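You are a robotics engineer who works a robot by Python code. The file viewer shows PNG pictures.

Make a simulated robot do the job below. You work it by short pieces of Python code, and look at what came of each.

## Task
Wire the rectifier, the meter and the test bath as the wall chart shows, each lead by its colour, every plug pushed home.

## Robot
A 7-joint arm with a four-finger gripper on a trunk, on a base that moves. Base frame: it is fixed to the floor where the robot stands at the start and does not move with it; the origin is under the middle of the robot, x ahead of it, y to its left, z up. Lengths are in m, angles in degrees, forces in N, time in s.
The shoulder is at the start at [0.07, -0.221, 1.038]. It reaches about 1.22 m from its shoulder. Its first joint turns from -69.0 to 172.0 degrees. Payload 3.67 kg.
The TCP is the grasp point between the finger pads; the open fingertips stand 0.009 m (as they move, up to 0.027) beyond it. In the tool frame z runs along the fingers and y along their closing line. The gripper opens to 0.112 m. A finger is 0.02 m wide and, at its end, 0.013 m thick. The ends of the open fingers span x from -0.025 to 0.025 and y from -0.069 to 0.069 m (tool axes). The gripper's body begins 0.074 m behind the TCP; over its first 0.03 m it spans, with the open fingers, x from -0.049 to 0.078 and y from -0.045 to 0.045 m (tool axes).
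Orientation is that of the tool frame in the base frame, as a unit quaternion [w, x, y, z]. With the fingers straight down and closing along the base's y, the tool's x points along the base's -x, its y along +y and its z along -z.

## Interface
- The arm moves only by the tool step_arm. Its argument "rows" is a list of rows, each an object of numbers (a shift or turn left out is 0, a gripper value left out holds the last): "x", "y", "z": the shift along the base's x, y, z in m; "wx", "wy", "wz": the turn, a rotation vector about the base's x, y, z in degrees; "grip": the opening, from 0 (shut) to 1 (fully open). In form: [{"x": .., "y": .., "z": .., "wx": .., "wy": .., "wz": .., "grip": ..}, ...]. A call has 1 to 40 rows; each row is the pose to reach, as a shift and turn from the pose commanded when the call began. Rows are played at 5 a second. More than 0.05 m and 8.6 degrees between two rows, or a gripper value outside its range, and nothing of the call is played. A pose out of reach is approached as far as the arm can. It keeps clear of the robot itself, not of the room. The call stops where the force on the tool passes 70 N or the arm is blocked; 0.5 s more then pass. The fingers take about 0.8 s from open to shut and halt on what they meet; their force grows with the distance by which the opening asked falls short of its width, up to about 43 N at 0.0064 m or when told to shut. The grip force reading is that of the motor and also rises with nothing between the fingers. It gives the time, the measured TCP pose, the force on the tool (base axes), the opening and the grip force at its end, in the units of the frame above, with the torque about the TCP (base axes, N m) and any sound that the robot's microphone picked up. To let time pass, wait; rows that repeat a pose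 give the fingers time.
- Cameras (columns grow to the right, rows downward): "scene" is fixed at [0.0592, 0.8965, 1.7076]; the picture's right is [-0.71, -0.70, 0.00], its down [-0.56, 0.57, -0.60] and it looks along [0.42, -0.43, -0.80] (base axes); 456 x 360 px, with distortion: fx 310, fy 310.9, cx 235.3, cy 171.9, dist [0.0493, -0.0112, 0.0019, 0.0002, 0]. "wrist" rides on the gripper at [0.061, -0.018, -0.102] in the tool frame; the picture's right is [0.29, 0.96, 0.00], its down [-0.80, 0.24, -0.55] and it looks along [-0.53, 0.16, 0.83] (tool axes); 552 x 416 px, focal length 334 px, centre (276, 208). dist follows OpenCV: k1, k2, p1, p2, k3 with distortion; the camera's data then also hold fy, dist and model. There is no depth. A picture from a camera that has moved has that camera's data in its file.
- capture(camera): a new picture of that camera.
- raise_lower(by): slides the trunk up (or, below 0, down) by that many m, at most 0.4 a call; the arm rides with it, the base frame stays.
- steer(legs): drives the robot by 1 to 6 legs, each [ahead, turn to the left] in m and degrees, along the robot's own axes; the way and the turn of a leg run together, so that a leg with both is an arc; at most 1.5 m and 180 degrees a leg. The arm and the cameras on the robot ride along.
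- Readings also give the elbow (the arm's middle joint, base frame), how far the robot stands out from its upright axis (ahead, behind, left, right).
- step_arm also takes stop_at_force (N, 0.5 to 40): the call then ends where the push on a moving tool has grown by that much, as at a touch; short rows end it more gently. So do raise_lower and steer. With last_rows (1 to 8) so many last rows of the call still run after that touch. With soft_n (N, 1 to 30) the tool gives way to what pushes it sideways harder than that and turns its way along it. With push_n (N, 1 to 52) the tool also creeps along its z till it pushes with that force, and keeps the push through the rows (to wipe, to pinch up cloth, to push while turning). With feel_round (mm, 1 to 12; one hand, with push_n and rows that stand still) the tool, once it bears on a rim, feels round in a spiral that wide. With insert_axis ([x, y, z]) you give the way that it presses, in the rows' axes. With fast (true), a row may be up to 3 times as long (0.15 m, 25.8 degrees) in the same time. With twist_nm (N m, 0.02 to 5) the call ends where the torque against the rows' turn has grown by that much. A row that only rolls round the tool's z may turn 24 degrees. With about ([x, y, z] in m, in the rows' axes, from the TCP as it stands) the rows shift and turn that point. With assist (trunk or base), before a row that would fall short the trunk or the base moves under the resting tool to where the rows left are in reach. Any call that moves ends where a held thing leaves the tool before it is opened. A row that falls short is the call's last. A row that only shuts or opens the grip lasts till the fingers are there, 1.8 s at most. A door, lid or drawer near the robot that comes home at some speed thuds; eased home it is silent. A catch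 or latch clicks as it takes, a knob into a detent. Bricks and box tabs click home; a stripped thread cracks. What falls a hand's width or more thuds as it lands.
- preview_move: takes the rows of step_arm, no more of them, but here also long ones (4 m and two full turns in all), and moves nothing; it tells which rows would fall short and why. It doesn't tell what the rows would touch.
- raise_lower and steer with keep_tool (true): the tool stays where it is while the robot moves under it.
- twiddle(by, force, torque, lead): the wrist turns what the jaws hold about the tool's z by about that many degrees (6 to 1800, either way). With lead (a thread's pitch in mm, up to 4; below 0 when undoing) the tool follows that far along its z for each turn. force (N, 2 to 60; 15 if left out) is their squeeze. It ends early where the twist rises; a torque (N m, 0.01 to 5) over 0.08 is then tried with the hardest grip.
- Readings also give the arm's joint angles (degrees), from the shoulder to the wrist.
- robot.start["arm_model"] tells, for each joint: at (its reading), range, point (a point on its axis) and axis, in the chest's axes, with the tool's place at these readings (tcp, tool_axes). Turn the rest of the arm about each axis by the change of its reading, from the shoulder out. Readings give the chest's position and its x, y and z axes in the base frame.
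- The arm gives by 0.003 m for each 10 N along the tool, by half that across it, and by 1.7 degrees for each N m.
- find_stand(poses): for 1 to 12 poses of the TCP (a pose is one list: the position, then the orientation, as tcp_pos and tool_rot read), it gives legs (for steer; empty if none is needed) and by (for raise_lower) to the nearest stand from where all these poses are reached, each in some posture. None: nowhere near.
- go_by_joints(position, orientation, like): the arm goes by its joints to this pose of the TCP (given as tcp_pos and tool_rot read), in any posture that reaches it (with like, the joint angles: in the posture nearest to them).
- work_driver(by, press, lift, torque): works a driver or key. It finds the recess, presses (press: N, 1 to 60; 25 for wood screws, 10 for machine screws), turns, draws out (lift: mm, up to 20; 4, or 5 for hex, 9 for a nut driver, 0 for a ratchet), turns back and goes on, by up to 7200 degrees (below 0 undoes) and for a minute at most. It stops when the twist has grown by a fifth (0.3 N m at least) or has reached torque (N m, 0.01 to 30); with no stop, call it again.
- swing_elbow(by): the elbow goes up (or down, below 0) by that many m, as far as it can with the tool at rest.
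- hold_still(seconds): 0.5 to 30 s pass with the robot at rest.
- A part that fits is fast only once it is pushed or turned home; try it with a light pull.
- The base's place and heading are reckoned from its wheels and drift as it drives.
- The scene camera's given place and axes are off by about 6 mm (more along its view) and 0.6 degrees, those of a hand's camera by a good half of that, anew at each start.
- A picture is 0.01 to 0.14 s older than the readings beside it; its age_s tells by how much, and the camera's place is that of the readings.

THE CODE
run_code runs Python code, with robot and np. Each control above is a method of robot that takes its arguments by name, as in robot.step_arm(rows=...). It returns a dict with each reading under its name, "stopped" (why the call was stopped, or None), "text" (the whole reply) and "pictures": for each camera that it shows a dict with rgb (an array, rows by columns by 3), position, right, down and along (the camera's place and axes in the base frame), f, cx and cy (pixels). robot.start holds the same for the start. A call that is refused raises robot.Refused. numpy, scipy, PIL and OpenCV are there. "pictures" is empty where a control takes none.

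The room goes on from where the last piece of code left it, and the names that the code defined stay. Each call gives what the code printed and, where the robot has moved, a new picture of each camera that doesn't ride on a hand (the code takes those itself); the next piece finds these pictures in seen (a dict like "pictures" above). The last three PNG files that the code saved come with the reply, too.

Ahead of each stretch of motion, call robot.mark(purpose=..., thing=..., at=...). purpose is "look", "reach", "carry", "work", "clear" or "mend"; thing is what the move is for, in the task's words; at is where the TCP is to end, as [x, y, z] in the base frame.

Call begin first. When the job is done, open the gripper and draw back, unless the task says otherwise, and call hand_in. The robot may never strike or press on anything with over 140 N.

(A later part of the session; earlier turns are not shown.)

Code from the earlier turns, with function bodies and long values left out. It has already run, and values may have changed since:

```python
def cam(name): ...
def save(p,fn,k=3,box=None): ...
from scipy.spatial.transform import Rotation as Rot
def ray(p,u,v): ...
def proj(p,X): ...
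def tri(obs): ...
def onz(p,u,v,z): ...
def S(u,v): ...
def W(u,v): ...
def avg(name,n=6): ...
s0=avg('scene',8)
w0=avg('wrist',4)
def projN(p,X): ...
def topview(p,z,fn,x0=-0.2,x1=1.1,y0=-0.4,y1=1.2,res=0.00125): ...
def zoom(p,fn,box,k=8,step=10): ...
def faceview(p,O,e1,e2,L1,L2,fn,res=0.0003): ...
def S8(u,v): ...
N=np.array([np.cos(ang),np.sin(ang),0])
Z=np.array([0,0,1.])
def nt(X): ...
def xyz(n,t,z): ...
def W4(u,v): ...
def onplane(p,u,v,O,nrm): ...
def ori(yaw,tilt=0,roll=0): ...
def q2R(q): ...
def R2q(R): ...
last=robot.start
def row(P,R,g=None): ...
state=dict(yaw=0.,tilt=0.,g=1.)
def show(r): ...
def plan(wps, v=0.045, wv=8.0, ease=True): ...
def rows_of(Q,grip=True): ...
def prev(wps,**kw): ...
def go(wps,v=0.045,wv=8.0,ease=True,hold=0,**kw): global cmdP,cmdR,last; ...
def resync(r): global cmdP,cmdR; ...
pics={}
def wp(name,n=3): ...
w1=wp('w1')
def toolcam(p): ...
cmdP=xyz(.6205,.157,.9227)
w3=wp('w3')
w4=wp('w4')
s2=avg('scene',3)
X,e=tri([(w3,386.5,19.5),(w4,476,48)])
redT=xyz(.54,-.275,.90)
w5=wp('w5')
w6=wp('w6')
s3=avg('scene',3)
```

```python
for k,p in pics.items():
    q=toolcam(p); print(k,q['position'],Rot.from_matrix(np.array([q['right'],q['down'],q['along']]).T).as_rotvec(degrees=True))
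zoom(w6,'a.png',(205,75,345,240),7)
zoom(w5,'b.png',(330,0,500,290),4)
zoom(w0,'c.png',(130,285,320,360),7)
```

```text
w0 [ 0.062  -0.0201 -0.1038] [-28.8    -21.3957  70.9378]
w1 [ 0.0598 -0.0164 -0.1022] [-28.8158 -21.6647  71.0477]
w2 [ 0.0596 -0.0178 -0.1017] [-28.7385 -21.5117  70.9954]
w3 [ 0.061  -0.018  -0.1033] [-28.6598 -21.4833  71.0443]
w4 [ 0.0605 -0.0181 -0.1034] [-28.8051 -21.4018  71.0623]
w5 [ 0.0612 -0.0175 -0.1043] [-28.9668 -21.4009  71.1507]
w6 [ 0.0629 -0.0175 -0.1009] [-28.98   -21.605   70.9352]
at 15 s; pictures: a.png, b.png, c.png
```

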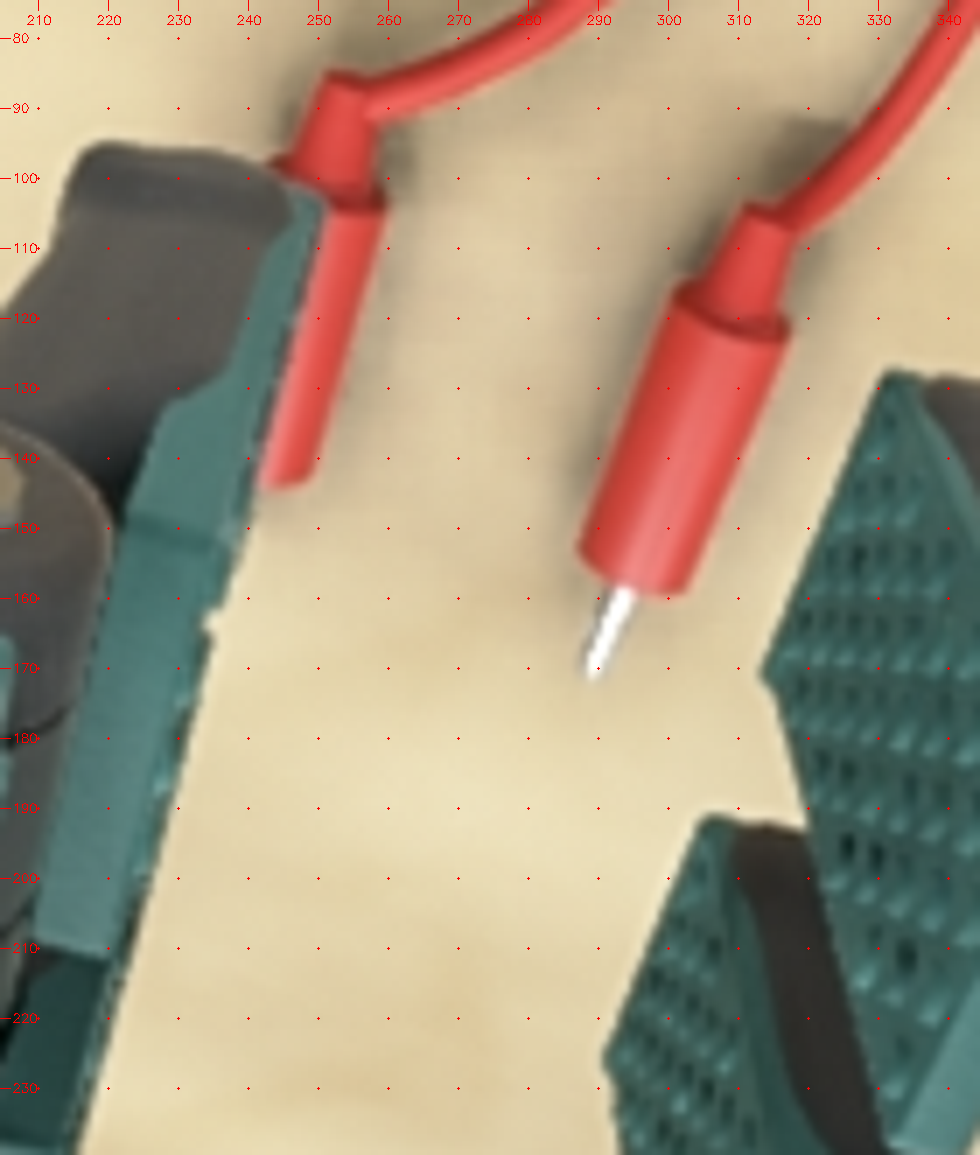

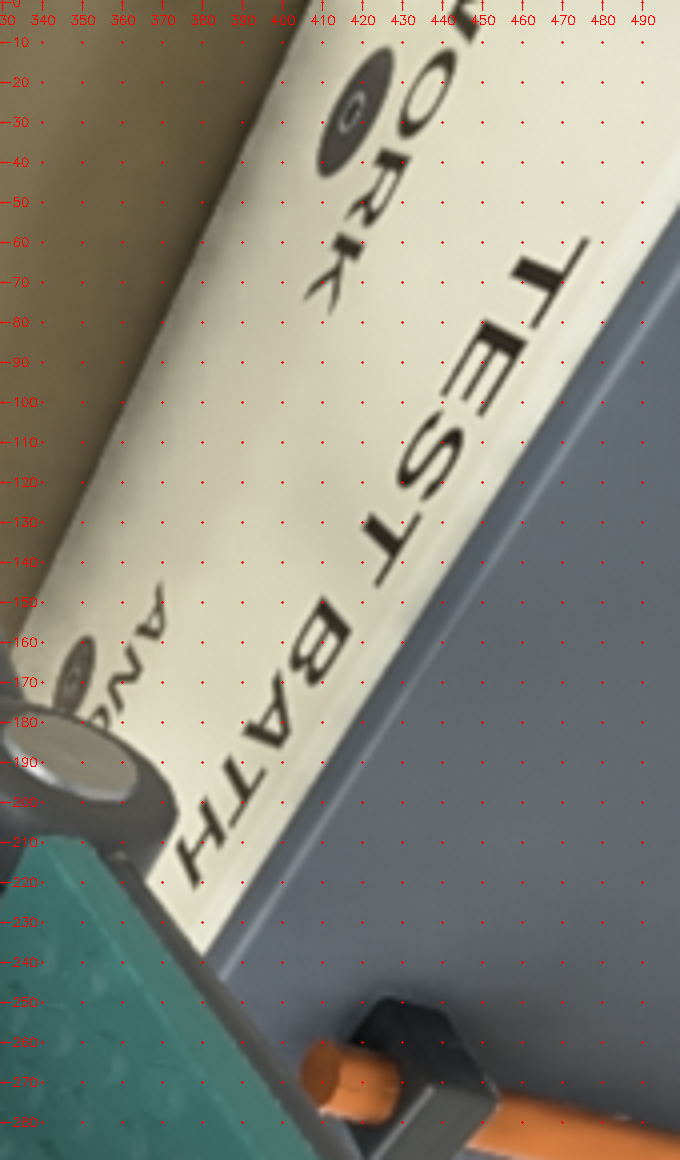

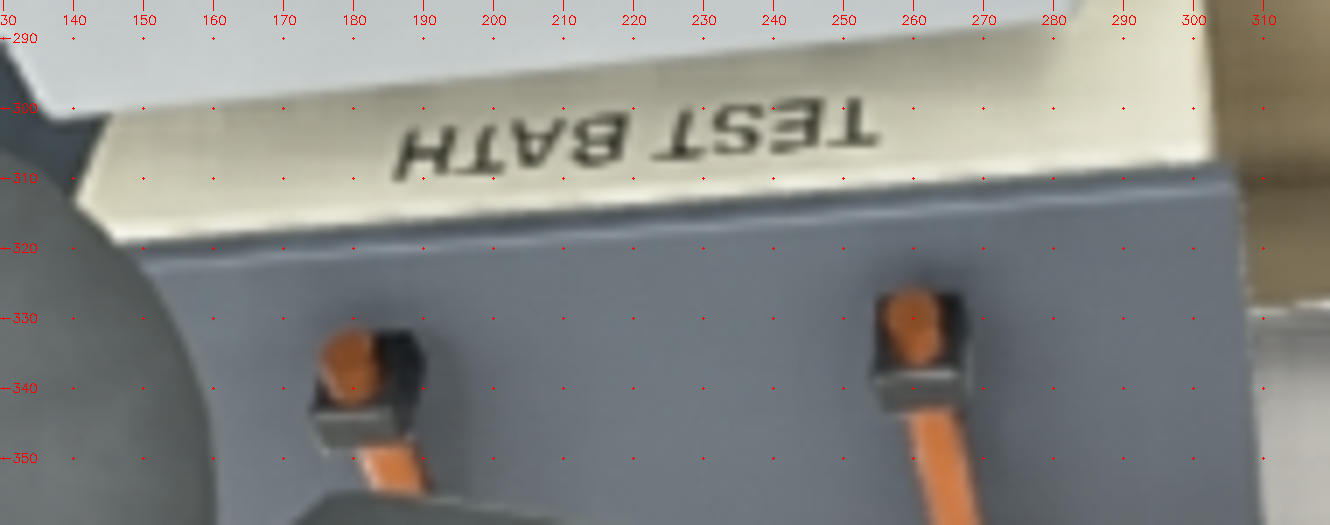

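```python
from scipy.optimize import least_squares
def camR(p): return Rot.from_matrix(np.array([p['right'],p['down'],p['along']]).T)
C0=np.mean([toolcam(p)['position'] for p in pics.values()],0); RC0=Rot.concatenate([camR(toolcam(p)) for p in pics.values()]).mean()
def toolpose(p):
    R2=camR(p)*RC0.inv(); P2=p['position']-R2.apply(C0)
    return (P2+p['tcp'])/2, Rot.concatenate([R2,p['R']]).mean()
def mk(p,P,R):
    q=dict(p); M=R.as_matrix(); q.update(position=P,right=M[:,0],down=M[:,1],along=M[:,2]); return q
w4f=lambda u,v:('w0',)+W4(u,v)[1:]
s8f=lambda u,v:('s',)+S8(u,v)[1:]
LM={
'WORK':[('w3',386.5,19.5),('w4',476,48),('w5',417.3,28.5),('s',231.5,181.3)],
'ANODE':[('w4',378,213.5),('w5',347.5,169.3),('s',242.6,158.3)],
'T':[('w2',387.5,35),('w3',459.5,58),('w5',476,59),('w0',255,305)],
'H':[('w4',432,300),('w5',377.3,221.5),('w0',186,310.3)],
'K':[('w3',379,84),('w4',472,113.5),('w5',411.5,78)],
'barR':[('w4',477.5,368),('w5',409.5,268),('w0',179.2,335.3)],
'barL':[('w1',391,14),('w2',499,44),('w0',259.7,329.5)],
'v1':[('w1',150.5,194),('w2',99,292.5),w4f(349,679),s8f(775,577)],
'v7':[('w1',26,165),w4f(260,498)],
'v2':[('w1',131,190),('w2',70,287),w4f(335,651)],
'rFL':[w4f(818,252),s8f(982,978)],'rFLb':[w4f(824,63),s8f(938,1152)],'rBL':[w4f(895,709),s8f(560,857)],
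'bFLb':[w4f(946,529),s8f(455,1050)],
'y1':[('w0',416.7,185.5),('s',231.3,259.7)],'b1':[('w0',347.7,253.1),('s',208.3,218.5)],'b2':[('w0',342.2,269.3),('s',198.7,212.6)],
'r2':[('w6',301.5,138.3),('s',299.7,101.2)],
'IN':[w4f(187,607),('s',262.3,136)],
}
FG=[((.025,.0559,0),(442.5,175.5)),((.005,.0559,0),(414,218)),((-.005,.0559,0),(402,237.5)),((-.025,.0559,0),(379.5,272)),
    ((.025,.0156,1),(331,127.3)),((.005,.0156,1),(313.3,171)),((-.005,.0156,1),(305,191)),((-.025,.0156,1),(290.5,225.5)),((.025,-.0156,1),(251,102)),((.025,0,2),(292.5,116.5))]
def ba(verbose=True):
    global CT,RCT,SC,LP,CP
    names=[k for k in pics if any(o[0]==k for ob in LM.values() for o in ob)]; tp={k:toolpose(pics[k]) for k in names}; ln=list(LM)
    X0=np.array([tri([(s0 if o[0]=='s' else pics[o[0]],o[1],o[2]) for o in LM[l]])[0] for l in ln])
    def unpack(x):
        ct=C0+x[:3]*1e-3; rct=Rot.from_rotvec(x[3:6],degrees=True)*RC0
        cs={'s':mk(s0,s0['position']+x[6:9]*1e-3,Rot.from_rotvec(x[9:12],degrees=True)*camR(s0))}
        for i,k in enumerate(names):
            d=x[16+6*i:22+6*i]; P=tp[k][0]+d[:3]*1e-3; R=Rot.from_rotvec(d[3:],degrees=True)*tp[k][1]; cs[k]=mk(pics[k],P+R.apply(ct),R*rct)
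        return ct,rct,cs,X0+x[16+6*len(names):].reshape(-1,3)*1e-3
    def res(x):
        ct,rct,cs,X=unpack(x); o=[x[:3]/3,x[3:6]/.35,x[6:9]/7,x[9:12]/.6,[x[12]/1,x[13]/3,x[14]/3,x[15]/.5]]
        for i in range(len(names)): d=x[16+6*i:22+6*i]; o+=[d[:3]/.6,d[3:]/.08]
        for l,P in zip(ln,X):
            for k,u,v in LM[l]: o.append((proj(cs[k],P)-[u,v])/.7)
        c=mk(w0,ct,rct); zs=np.array([.009,.026,.027])+x[12:15]*1e-3
        for (a,b,i),uv in FG: o.append((proj(c,[a+np.sign(a)*x[15]*1e-3,b,zs[i]])-uv)/1.)
        return np.concatenate(o)
    sol=least_squares(res,np.zeros(16+6*len(names)+3*len(ln)),loss='soft_l1'); x=sol.x
    CT,RCT,CP,X=unpack(x); SC=CP['s']; LP=dict(zip(ln,X))
    if verbose:
        print(x[:16].round(2),CT,sol.cost)
        for l in ln: print(l,nt(LP[l]),[round(float(np.linalg.norm(proj(CP[k],LP[l])-[u,v])),1) for k,u,v in LM[l]])
        print(res(x)[-20:].round(1))
ba()
def cal(p):
    P,R=toolpose(p); return mk(p,P+R.apply(CT),R*RCT)
def tcal(p): return mk(p,CT,RCT)
c=cal(w6)
for z in (.786,.79,.794):
    P=[onz(c,u,v,z) for u,v in [(300.3,116),(317.6,121.5),(287,153),(302.3,158.7),(289,171.3),(242.5,97.7),(259.8,103.3),(249,143)]]
    print(z,'dia',np.linalg.norm(P[0]-P[1]),np.linalg.norm(P[2]-P[3]),'len',np.linalg.norm(P[0]-P[2]),np.linalg.norm(P[1]-P[3]),'pin',np.linalg.norm((P[2]+P[3])/2-P[4]))
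    d=P[7]-P[6]; print('  near rear',nt((P[5]+P[6])/2),np.degrees(np.arctan2(d[1],d[0]))); d=P[4]-(P[0]+P[1])/2; print('  far rear',nt((P[0]+P[1])/2),np.degrees(np.arctan2(d[1],d[0])))
P,R=toolpose(w6)
for n,(u,v),y in [('box low',(314,67),-.018),('box low in',(309,67),-.018),('body low -x',(307,71.5),-.035),('body low +x',(293.5,71.5),-.035),('tip',(304,92),-.028),('cam low',(283,64.5),-.03),('cam out',(279.5,59.5),-.03)]:
    print(n,R.inv().apply(onplane(SC,u,v,P+R.apply([0,y,0]),R.apply([0,1,0]))-P))
```

```text
[ 0.2   0.39  5.37 -0.06  0.18 -0.13 -3.47 -1.12 -5.5   0.08  0.41 -0.21 -0.21  0.37 -2.42 -0.15] [ 0.0612 -0.0175 -0.0974] 13.865187676067423
WORK [0.6346 0.2208 0.827 ] [1.5, 1.3, 0.2, 0.6]
ANODE [0.6324 0.112  0.8269] [0.5, 0.5, 0.4]
T [0.6359 0.2156 0.9082] [0.2, 0.4, 0.3, 0.1]
H [0.6328 0.1193 0.9103] [0.3, 0.2, 0.4]
K [0.6354 0.1945 0.8537] [0.2, 0.1, 0.3]
barR [0.6505 0.1093 0.9353] [0.6, 0.4, 0.9]
barL [0.6518 0.2214 0.9365] [0.5, 0.3, 0.5]
v1 [0.5598 0.0906 0.9189] [0.5, 0.4, 0.3, 0.7]
v7 [0.4873 0.0894 0.918 ] [0.0, 0.1]
v2 [0.5479 0.09   0.9185] [0.2, 0.2, 0.3]
rFL [0.4268 0.2592 0.9236] [0.1, 0.2]
rFLb [0.4254 0.2576 0.7904] [0.1, 0.1]
rBL [0.594  0.2595 0.9193] [0.1, 0.4]
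bFLb [0.6327 0.2792 0.7849] [0.1, 0.3]
y1 [0.5452 0.4671 0.7879] [0.2, 0.4]
b1 [0.6644 0.3641 0.7891] [0.1, 0.1]
b2 [0.7033 0.3545 0.7869] [0.1, 0.1]
r2 [ 0.5148 -0.3069  0.7905] [0.0, 0.3]
IN [ 0.5992 -0.0194  0.8272] [0.1, 0.4]
[-0.  -0.5  0.1  0.7 -0.1 -0.1  0.  -0.2 -0.  -0.9 -0.5  0.2 -0.1 -0.5 -0.1  0.9  1.   0.6 -0.  -0.2]
0.786 dia 0.011862403820605449 0.011546830512250174 len 0.027656565758673837 0.028516097985646995 pin 0.012937302273919054
  near rear [ 0.5216 -0.2678  0.786 ] -146.6720570191809
  far rear [ 0.5271 -0.3058  0.786 ] -146.97949295986757
0.79 dia 0.011631450314571266 0.011322021019105604 len 0.027118109900702292 0.02796090757839089 pin 0.01268542117427255
  near rear [ 0.523  -0.2675  0.79  ] -146.67205701918087
  far rear [ 0.5285 -0.3048  0.79  ] -146.97949295986757
0.794 dia 0.011400496808537131 0.011097211525961086 len 0.026579654042730744 0.027405717171134783 pin 0.01243354007462606
  near rear [ 0.5244 -0.2673  0.794 ] -146.6720570191809
  far rear [ 0.5298 -0.3038  0.794 ] -146.97949295986754
box low [-0.0496 -0.018  -0.0916]
box low in [-0.0313 -0.018  -0.0906]
body low -x [-0.0259 -0.035  -0.0824]
body low +x [ 0.0244 -0.035  -0.0792]
tip [-0.0255 -0.028   0.0184]
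cam low [ 0.0663 -0.03   -0.1036]
cam out [ 0.0806 -0.03   -0.1238]
at 15 s; pictures: none, as the robot has not moved
```

```python
P,R=toolpose(w6); print((P-cmdP)*1000)
cmdP=cmdP+np.array([0,-.0015,0])
def dirv(y): return np.array([np.cos(np.radians(y)),np.sin(np.radians(y)),0])
y_=-146.7; G=xyz(.5222,-.2677,0)-dirv(y_)*.0057
r=go([(G+[0,0,.85],y_,2,.26),(G+[0,0,.818],y_,2,.26)],v=.03)
w7=wp('w7'); zoom(w7,'w.png',(180,60,400,300),4,20)
```

```text
[-0.1156 -1.6215 -1.4069]
stop None | nt [ 0.5282 -0.2659  0.8157] F(ntz) [0.4 0.4 0. ] M [0.0, 0.02, 0.02] w 0.0312 ff 0.0 j [124.1, 25.2, 50.9, 120.1, 110.6, 58.6, 44.0] t 16.4
   > joints allow a turn about the tool's z of: [170.0, -220.0]
   err mm [-0.   0.9 -2.3] deg [-0.29  0.19  0.31]
at 16 s; pictures: scene, w.png
```

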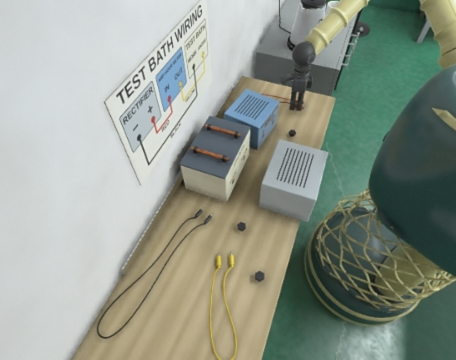

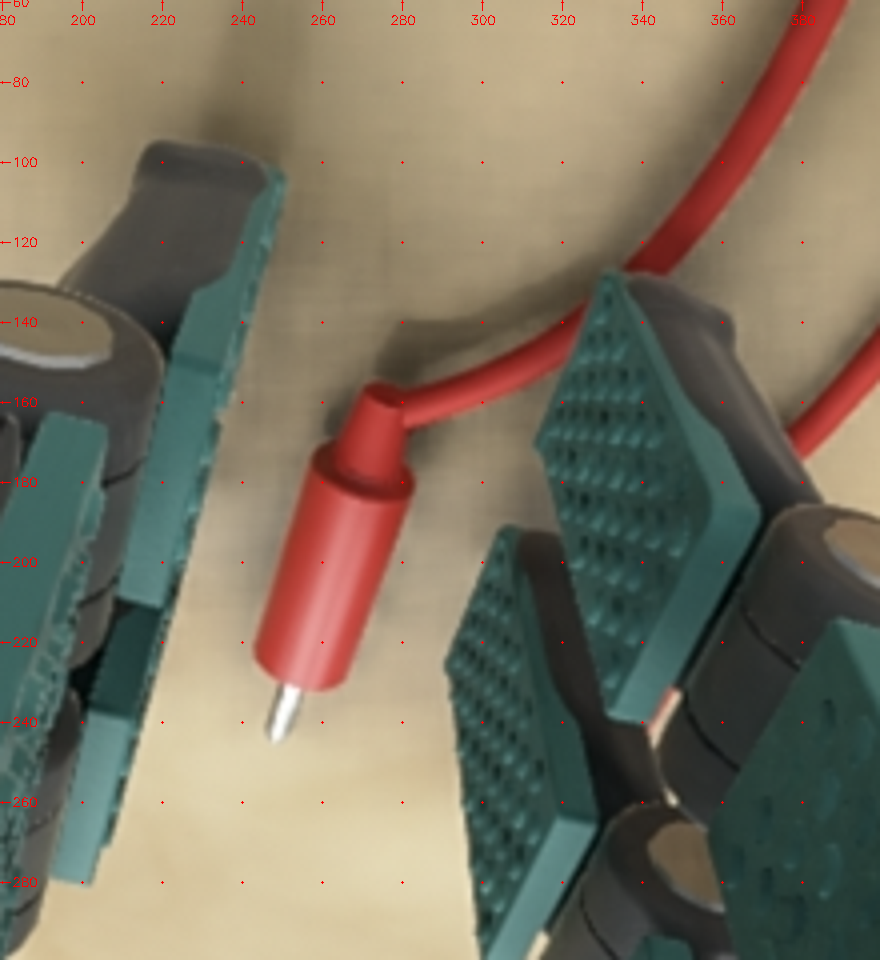

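```python
LM['r1rear']=[('w6',251.2,100.5),('w7',270.4,177.2)]
LM['r1boot']=[('w6',254.3,87),('w7',275.7,158.5)]
ba(False); print(CT,nt(LP['r1rear']),nt(LP['r1boot']))
def intool(p,X): P,R=toolpose(p); return R.inv().apply(X-P)
c=cal(w7); print(toolpose(w7)[0]-cmdP)
for u,v in [(270.4,177.2),(254.3,226),(248.3,244.5),(257.7,173.3),(283,181)]: print(intool(w7,onz(c,u,v,.787)))
for u,v in [(300,156),(322,141),(342,123),(370,87)]: print('cord',intool(w7,onz(c,u,v,.784)))
```

```text
[ 0.0612 -0.0175 -0.0974] [ 0.5209 -0.268   0.7843] [ 0.5285 -0.2667  0.7809]
[-0.0001  0.0004 -0.002 ]
[-0.0044 -0.      0.0292]
[-0.0323  0.0002  0.0303]
[-0.0446  0.0003  0.0308]
[-0.0041 -0.0057  0.0292]
[-0.0046  0.0057  0.0292]
cord [0.0076 0.0094 0.0317]
cord [0.0166 0.0158 0.0314]
cord [0.026  0.0205 0.031 ]
cord [0.0419 0.0248 0.0304]
at 16 s; pictures: none, as the robot has not moved
```

```python
P0=cmdP.copy()
r=go([(P0+[0,0,-.013],y_,2,.19)],v=.0015,ease=False,stop_at_force=3)
if r['stopped']: cmdP[:2]=P0[:2]
w8=wp('w8'); zoom(w8,'w.png',(180,60,400,300),4,20); print(toolpose(w8)[0])
```

```text
stop stopped in row 7: the force on the tool changed by as much as was asked; the commanded pose now lies on the row's line, as far along as the tool got | nt [ 0.5279 -0.2671  0.8112] F(ntz) [-0.6 -0.9  1.7] M [-0.02, -0.04, -0.02] w 0.0221 ff 0.1 j [123.9, 25.2, 50.6, 120.4, 109.6, 57.7, 44.5] t 18.2
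   > joints allow a turn about the tool's z of: [170.0, -220.0]
   > stopped in row 7: the force on the tool changed by as much as was asked; the commanded pose now lies on the row's line, as far along as the tool got
[ 0.5907 -0.0293  0.8114]
at 18 s; pictures: scene, w.png
```

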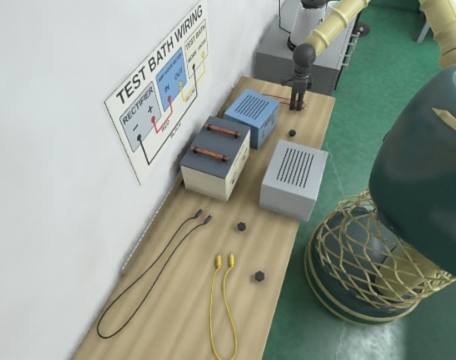

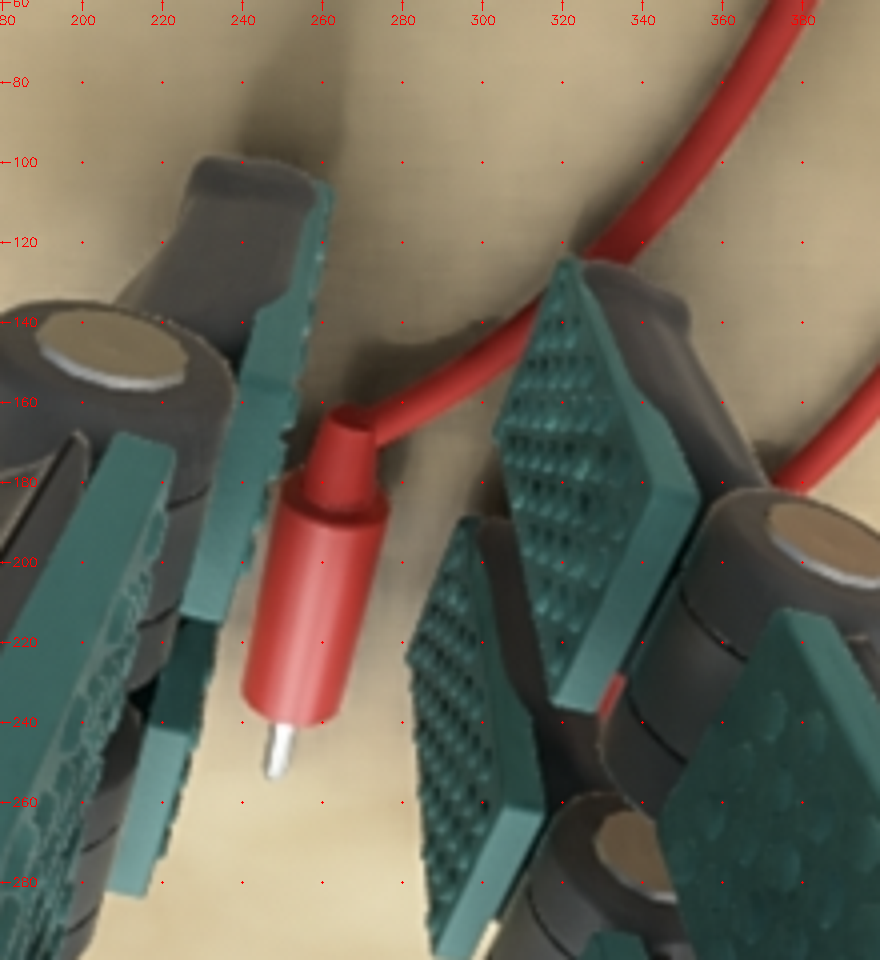

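```python
cp=np.array([.02,0,.0265]); Cn=cmdP+ori(y_,2).apply(cp); Pn=Cn-ori(y_,-3.5).apply(cp)+[0,0,.0003]
r=go([(Pn,y_,-3.5,None)],wv=2.5,ease=False)
w9=wp('w9'); zoom(w9,'w9.png',(180,60,400,300),4,20); print(toolpose(w9)[0])
def grip(g):
    global last
    last=robot.step_arm(rows=[dict(grip=g)]); state['g']=g; show(last); return last
r=grip(0)
w10=wp('w10'); zoom(w10,'w.png',(180,60,400,300),4,20); print(toolpose(w10)[0])
```

```text
stop None | nt [ 0.5252 -0.2683  0.8106] F(ntz) [0.6 0.3 0.3] M [0.03, -0.01, 0.02] w 0.0221 ff 0.0 j [124.9, 26.6, 49.6, 123.3, 104.2, 53.3, 48.3] t 19.1
   > joints allow a turn about the tool's z of: [170.0, -220.0]
   err mm [ 0.3 -1.1  1.1] deg [0.2  0.21 0.32]
[ 0.5885 -0.0312  0.8101]
stop None | nt [ 0.5249 -0.268   0.8102] F(ntz) [-1.  -0.4  0.3] M [-0.01, -0.01, 0.02] w 0.0128 ff 42.5 j [125.0, 26.5, 49.5, 123.4, 103.9, 53.3, 48.7] t 19.8
   > mean force: [-0.28, 0.08, 0.18]
   > joints allow a turn about the tool's z of: [170.0, -220.0]
[ 0.5883 -0.0311  0.8101]
at 20 s; pictures: scene, w9.png, w.png
```

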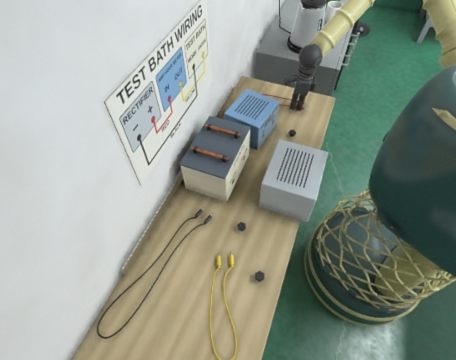

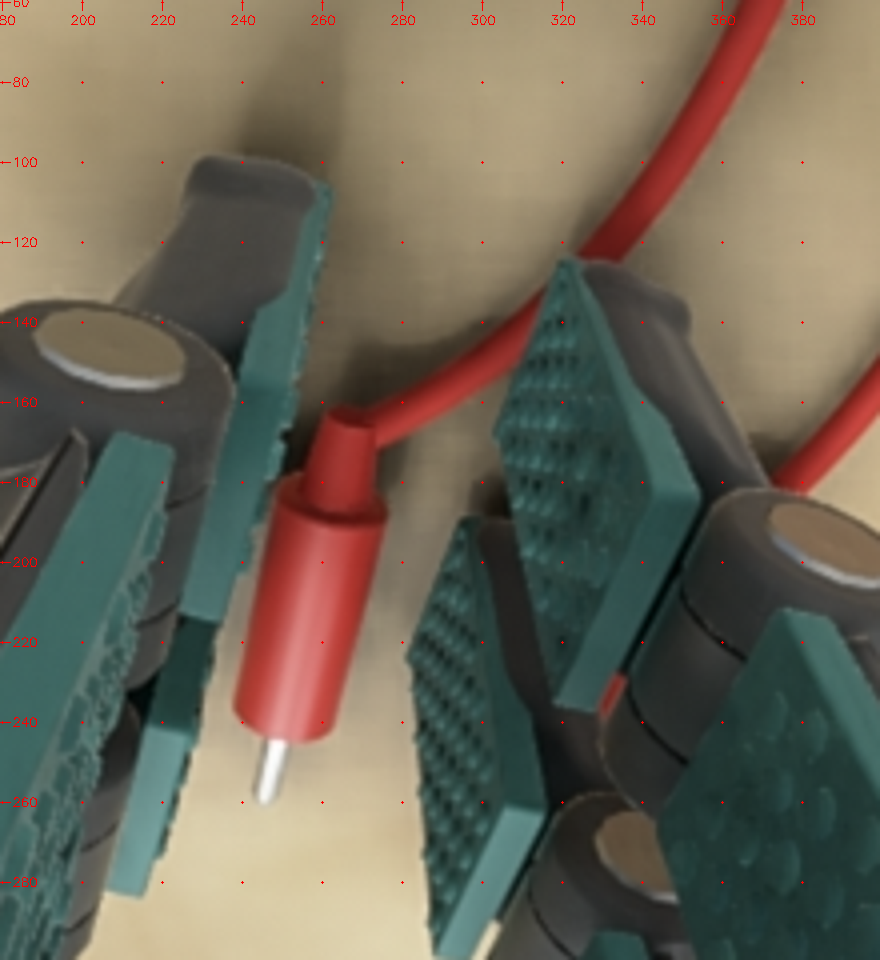

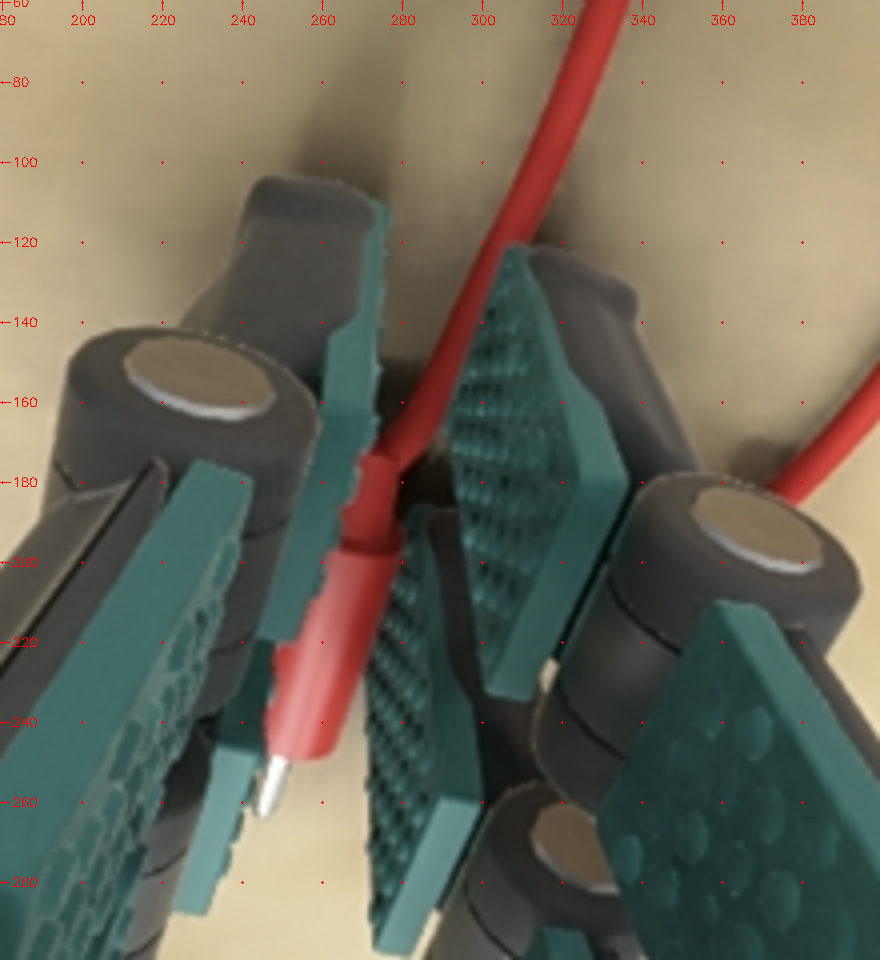

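```python
def plugtool(p,pts,z=.786):
    c=cal(p); return [intool(p,onz(c,u,v,z)) for u,v in pts]
print(plugtool(w9,[(245.5,260),(267.5,163.5)])); print(plugtool(w10,[(246,263),(274,175.5)]))
zoom(w1,'a.png',(90,235,150,285),14,10)
LM['k3']=[('w1',116,261.5),('s',291.8,131.8)]; LM['k1']=[('w0',343.5,202),('s',241,225.5)]; LM['k2']=[('w0',444,127.5),('s',259.5,275.3)]
ba(False)
for k in('k1','k2','k3'): print(k,nt(LP[k]))
for n,(u,v) in dict(mFL=(705,460),mFR=(876,248),mBL=(437,350),mBR=(612,152)).items(): print(n,nt(onz(SC,*S8(u,v)[1:],.905)))
print(nt(onz(SC,257,149,.78)),nt(onz(SC,276,124.5,.78)))
zoom(s0,'b.png',(222,212,278,292),12,10)
```

```text
[array([-0.0464,  0.0001,  0.0213]), array([ 0.0037, -0.0035,  0.0244])]
[array([-0.0481,  0.0007,  0.0213]), array([-0.0006,  0.0005,  0.0241])]
k1 [0.5535 0.3568 0.7995]
k2 [0.4528 0.4873 0.8022]
k3 [ 0.4993 -0.1034  0.7955]
mFL [0.6102 0.0206 0.905 ]
mFR [ 0.5757 -0.143   0.905 ]
mBL [ 0.7486 -0.0046  0.905 ]
mBR [ 0.7181 -0.1673  0.905 ]
[0.6071 0.0142 0.78  ] [ 0.5733 -0.1412  0.78  ]
at 20 s; pictures: a.png, b.png
```

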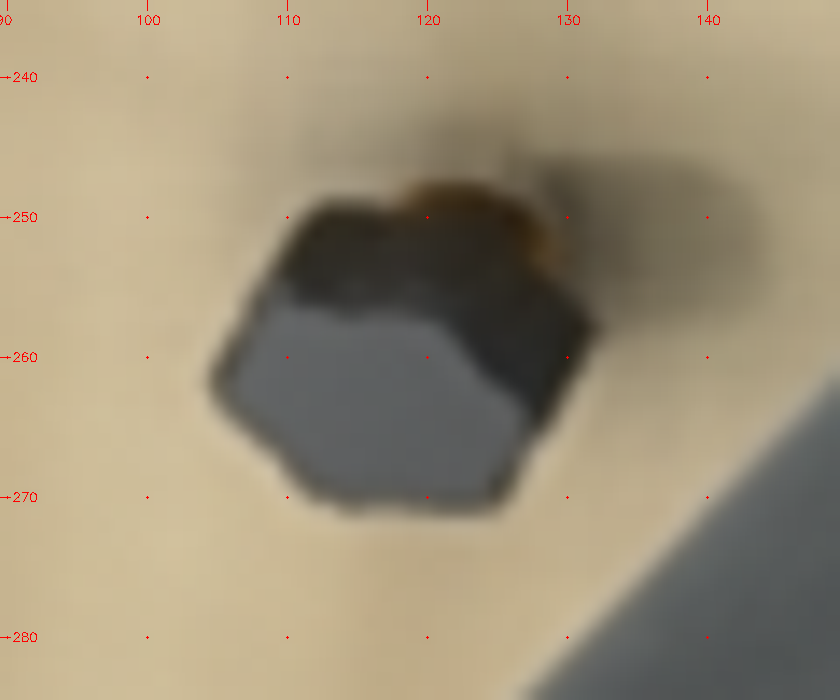

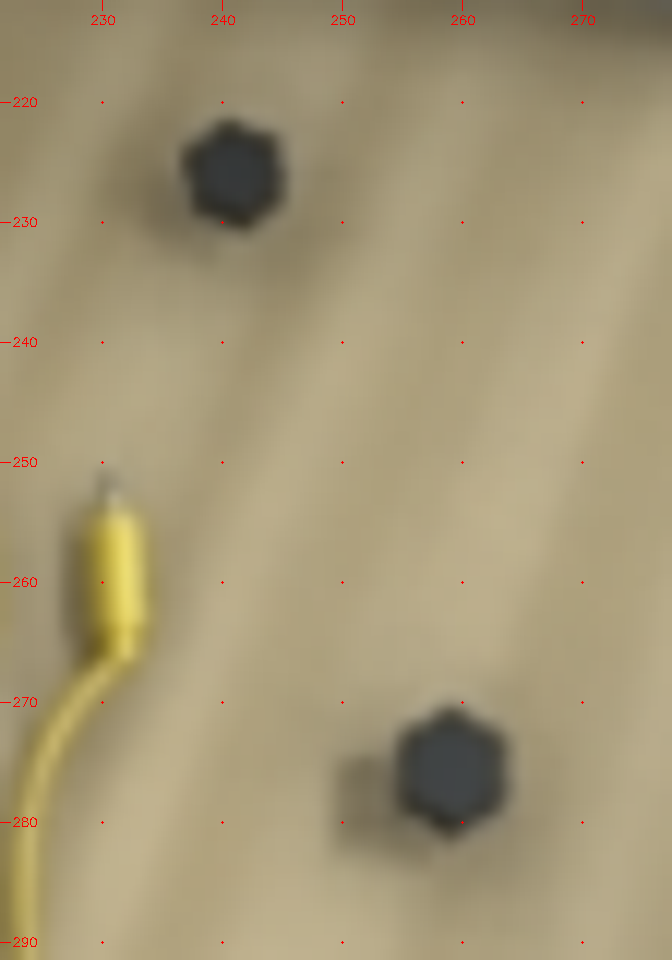

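```python
tip=np.array([-.048,.0005,.0213]); tl=-3.5; ym=12.1
IN=xyz(.599,-.0194,.826)
def at(S_,back,yaw,up=0): return S_-dirv(yaw)*back+Z*up-ori(yaw,tl).apply(tip)
robot.mark(purpose='carry',thing='red lead plug to meter IN',at=list(map(float,at(IN,.004,ym))))
wps=[(cmdP+[0,0,.06],y_,tl,None),(xyz(.53,-.23,.945),-95,tl,None),(xyz(.545,-.10,.95),-35,tl,None),(at(IN,.022,ym,.09),ym,tl,None),(at(IN,.02,ym,.025),ym,tl,None)]
for q in plan(wps): print(nt(q[:3]),round(q[3]),nt(q[:3]+ori(q[3],q[4]).apply(tip)))
prev(wps)
```

```text
[ 0.5254 -0.2666  0.8293] -146 [ 0.4796 -0.2753  0.8051]
[ 0.5259 -0.2623  0.865 ] -140 [ 0.4813 -0.2757  0.8408]
[ 0.5266 -0.2568  0.8869] -132 [ 0.4842 -0.276   0.8627]
[ 0.5273 -0.2512  0.9016] -124 [ 0.4879 -0.276   0.8775]
[ 0.5281 -0.2454  0.913 ] -117 [ 0.4923 -0.2752  0.8888]
[ 0.529  -0.2379  0.9225] -109 [ 0.4976 -0.2723  0.8983]
[ 0.5301 -0.2286  0.9303] -101 [ 0.5036 -0.267   0.9061]
[ 0.5314 -0.2177  0.9365] -94 [ 0.5103 -0.2593  0.9123]
[ 0.5328 -0.2053  0.9413] -86 [ 0.5175 -0.2493  0.9171]
[ 0.5344 -0.1914  0.9447] -78 [ 0.5252 -0.2371  0.9205]
[ 0.5362 -0.1761  0.9468] -70 [ 0.5332 -0.2227  0.9226]
[ 0.5381 -0.1597  0.9477] -63 [ 0.5414 -0.2062  0.9235]
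[ 0.5397 -0.143   0.9481] -55 [ 0.5492 -0.1886  0.924 ]
[ 0.5408 -0.1265  0.9483] -47 [ 0.5564 -0.1704  0.9241]
[ 0.5414 -0.1101  0.9483] -39 [ 0.5628 -0.1515  0.9241]
[ 0.5414 -0.0939  0.9479] -32 [ 0.5682 -0.1321  0.9237]
[ 0.5408 -0.0779  0.9471] -24 [ 0.5725 -0.1121  0.9229]
[ 0.5395 -0.0622  0.946 ] -16 [ 0.5755 -0.0918  0.9218]
[ 0.5375 -0.0466  0.9441] -8 [ 0.5772 -0.0711  0.9199]
[ 0.5355 -0.0311  0.9382] -1 [ 0.5781 -0.0501  0.914 ]
[ 0.5337 -0.0157  0.9221] 7 [ 0.5785 -0.0288  0.8979]
[ 0.5333 -0.0069  0.8919] 12 [ 0.579  -0.0164  0.8677]
[ 0.5337 -0.0062  0.8752] 12 [ 0.5794 -0.0153  0.851 ]
23 every row is in reach
at 20 s; pictures: scene
```

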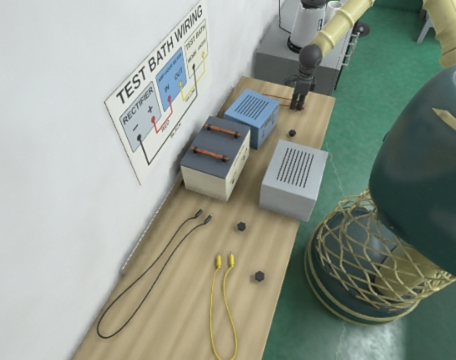

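```python
r=go(wps)
w11=wp('w11'); zoom(w11,'w.png',(0,0,552,416),2,50); zoom(w11,'wz.png',(200,160,320,300),7,10)
s3=avg('scene',3); zoom(s3,'s.png',(210,50,340,180),8,20)
print(proj(cal(w11),IN))
```

```text
stop None | nt [ 0.5351 -0.0063  0.8744] F(ntz) [ 0.9 -0.4  0.7] M [0.03, -0.02, 0.01] w 0.0128 ff 42.8 j [109.3, 7.1, 79.6, 112.3, 108.9, 75.9, -91.4] t 24.8
   > joints allow a turn about the tool's z of: [260.0, -80.0]
   err mm [ 1.3  0.4 -0.8] deg [ 0.    0.19 -0.04]
[241.105  259.4681]
at 25 s; pictures: scene, w.png, wz.png, s.png
```

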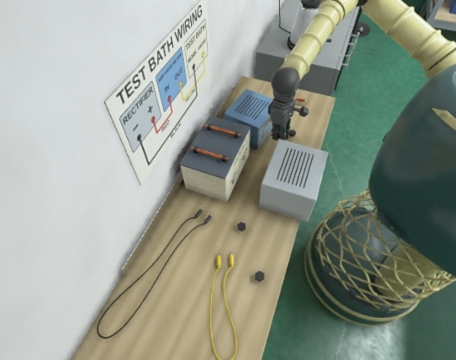

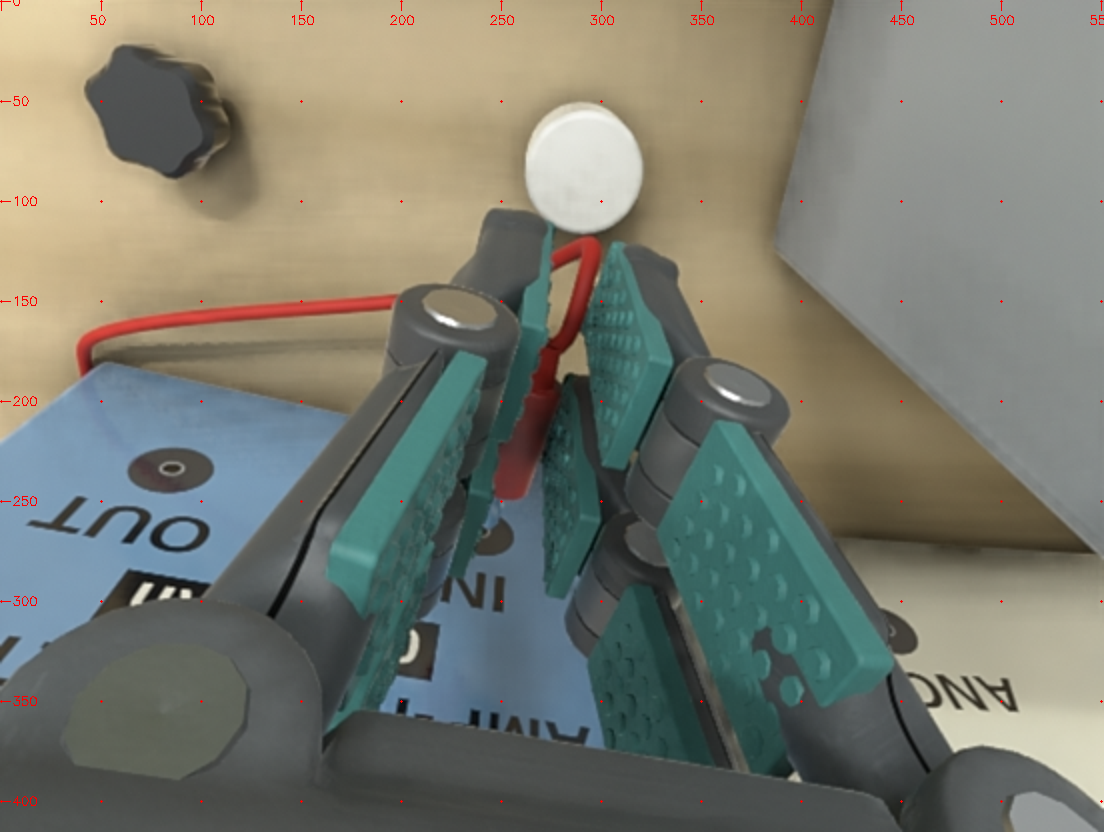

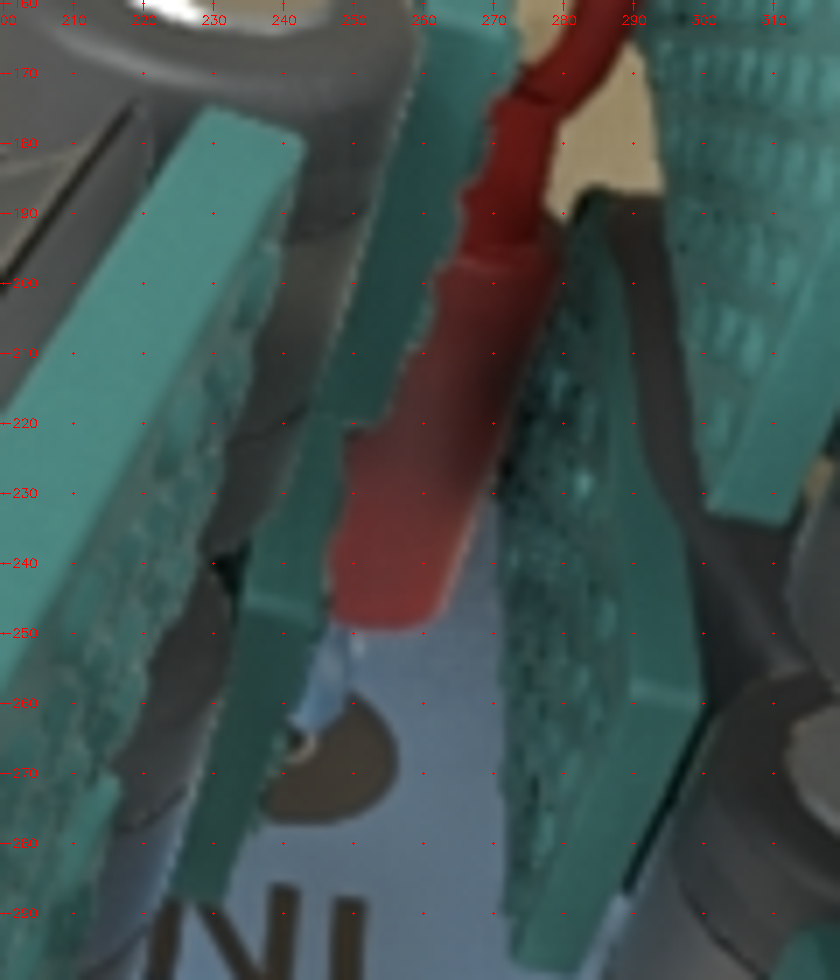

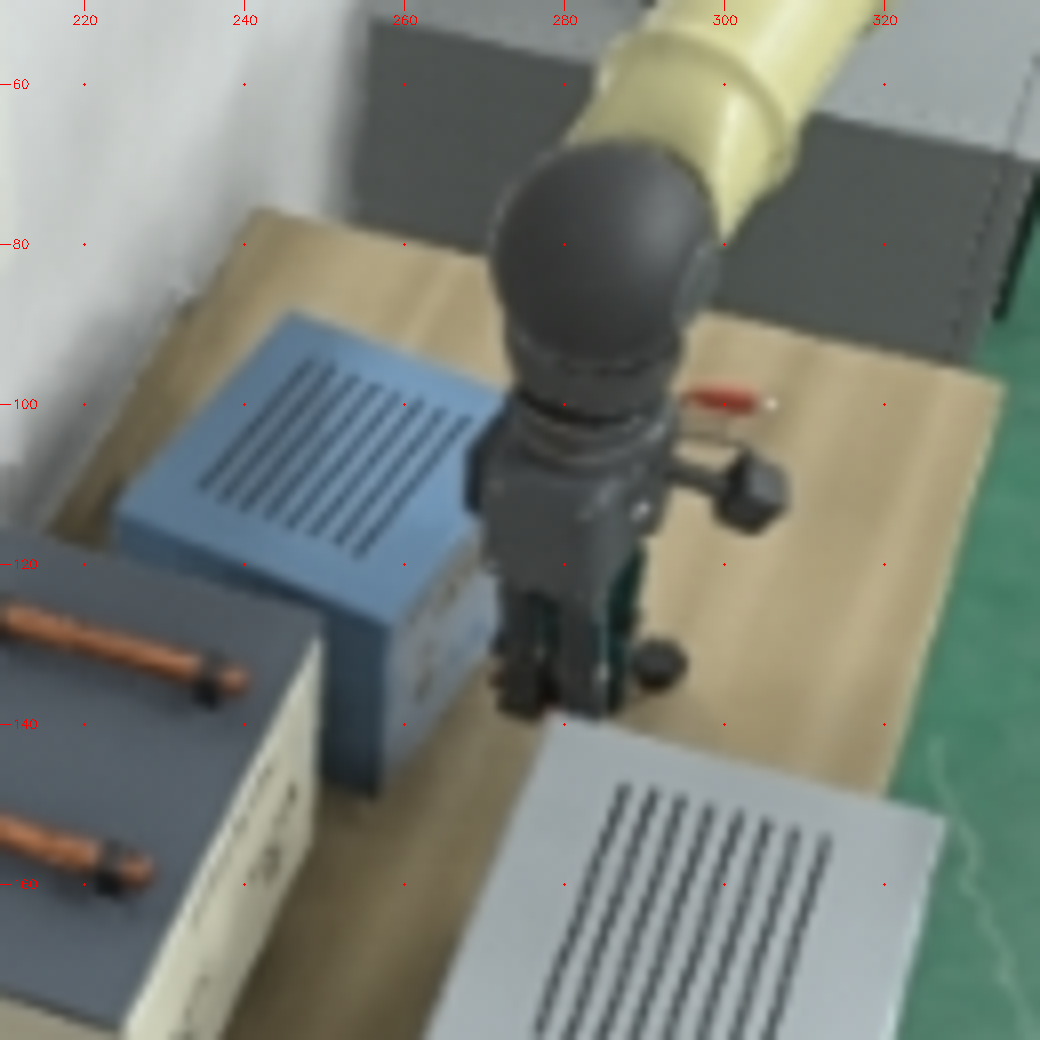

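```python
LM['IN']=[w4f(187,607),('w11',241.3,266.2),('s',262.3,136)]
LM['OUT']=[('w11',85.3,233.5),('w5',233.7,319.7)]
LM['k3'].append(('w11',72,56))
LM['A']=[('w4',411.5,190.5),('w5',370,145.5)]
LM.pop('A')
LM['ANODE'].append(('w11',443,314.5))
ba()
c=cal(w11)
for z in (.78,.782):
    a=onz(c,53,181,z); b=onz(c,172,206,z); d=b-a; print(nt(a),nt(b),np.degrees(np.arctan2(d[1],d[0]))-90)
    nm=np.cross(d,Z); print(nt(onplane(c,241.3,266.2,a,nm)),nt(onplane(c,85.3,233.5,a,nm)))
    a=onz(c,420,268,z); b=onz(c,545,276,z); d=b-a; print('bath',nt(a),nt(b),np.degrees(np.arctan2(d[1],d[0]))-90)
for z in(.824,.826,.828):
    a=onz(c,85.3,233.5,z); b=onz(c,241.3,266.2,z); d=b-a; print(nt(a),nt(b),np.linalg.norm(d),np.degrees(np.arctan2(d[1],d[0]))-90)
print('cap',nt(onz(c,291.5,85,.79)),nt(onz(c,320,85,.79)),'rect BR bottom',nt(onz(c,388,123,.78)))
zoom(w11,'a.png',(20,160,180,290),6,10); zoom(w11,'b.png',(410,260,552,370),6,10)
```

```text
[ 0.32  0.32  5.59 -0.09  0.09 -0.19 -2.2  -1.23 -8.03  0.08  0.35 -0.3  -0.14  0.38 -2.41 -0.15] [ 0.0613 -0.0176 -0.0972] 20.146453575723864
WORK [0.6349 0.2207 0.8269] [1.5, 1.4, 0.2, 0.6]
ANODE [0.6328 0.1118 0.8269] [0.5, 0.5, 0.5, 0.1]
T [0.636  0.2156 0.9083] [0.3, 0.5, 0.3, 0.3]
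H [0.6328 0.1195 0.9106] [0.3, 0.2, 0.4]
K [0.6355 0.1944 0.8537] [0.2, 0.1, 0.3]
barR [0.6505 0.1095 0.9356] [0.6, 0.4, 1.1]
barL [0.6516 0.2214 0.9369] [0.6, 0.4, 0.5]
v1 [0.5601 0.0906 0.9192] [0.4, 0.3, 0.3, 0.5]
v7 [0.4877 0.0892 0.9182] [0.0, 0.1]
v2 [0.5482 0.09   0.9188] [0.1, 0.1, 0.3]
rFL [0.4278 0.2589 0.9221] [0.1, 0.2]
rFLb [0.4264 0.2572 0.7889] [0.1, 0.2]
rBL [0.5947 0.2594 0.9191] [0.1, 0.3]
bFLb [0.6333 0.2792 0.785 ] [0.2, 0.4]
y1 [0.5458 0.467  0.7877] [0.1, 0.1]
b1 [0.6649 0.3641 0.7893] [0.0, 0.0]
b2 [0.7036 0.3545 0.7873] [0.1, 0.2]
r2 [ 0.5144 -0.3072  0.7896] [0.0, 0.1]
IN [ 0.5995 -0.0183  0.8294] [0.5, 0.2, 0.8]
r1rear [ 0.5206 -0.2681  0.7838] [0.1, 0.1]
r1boot [ 0.5282 -0.2668  0.7803] [0.2, 0.1]
k3 [ 0.5014 -0.1052  0.7979] [2.4, 0.3, 0.3]
k1 [0.5534 0.3566 0.8002] [0.1, 0.1]
k2 [0.4527 0.4867 0.8027] [0.2, 0.6]
OUT [ 0.586  -0.1026  0.8257] [0.1, 0.2]
[-0.1 -0.3 -0.   0.8 -0.2 -0.  -0.2 -0.1 -0.  -0.9 -0.6  0.2 -0.2 -0.5 -0.3  0.8  0.9  0.5 -0.  -0.2]
[ 0.5809 -0.1431  0.78  ] [ 0.5939 -0.069   0.78  ] 14.069608554229816
[ 0.6026 -0.0189  0.8276] [ 0.5878 -0.1037  0.8251]
bath [0.6351 0.1156 0.78  ] [0.6363 0.2174 0.78  ] 23.338028176254355
[ 0.5799 -0.1418  0.782 ] [ 0.5927 -0.0684  0.782 ] 14.069608554229845
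[ 0.6014 -0.0189  0.8291] [ 0.5867 -0.1027  0.8266]
bath [0.6335 0.1143 0.782 ] [0.6347 0.2151 0.782 ] 23.33802817625437
[ 0.5886 -0.1043  0.824 ] [ 0.6057 -0.0191  0.824 ] 0.08692061805432755 12.678426905014547
[ 0.5871 -0.1031  0.826 ] [ 0.604 -0.019  0.826] 0.08577944413361992 12.678426905014533
[ 0.5857 -0.1019  0.828 ] [ 0.6023 -0.0189  0.828 ] 0.08463827021291223 12.678426905014518
cap [0.5086 0.0019 0.79  ] [0.5073 0.0171 0.79  ] rect BR bottom [0.527  0.0625 0.78  ]
at 25 s; pictures: a.png, b.png
```

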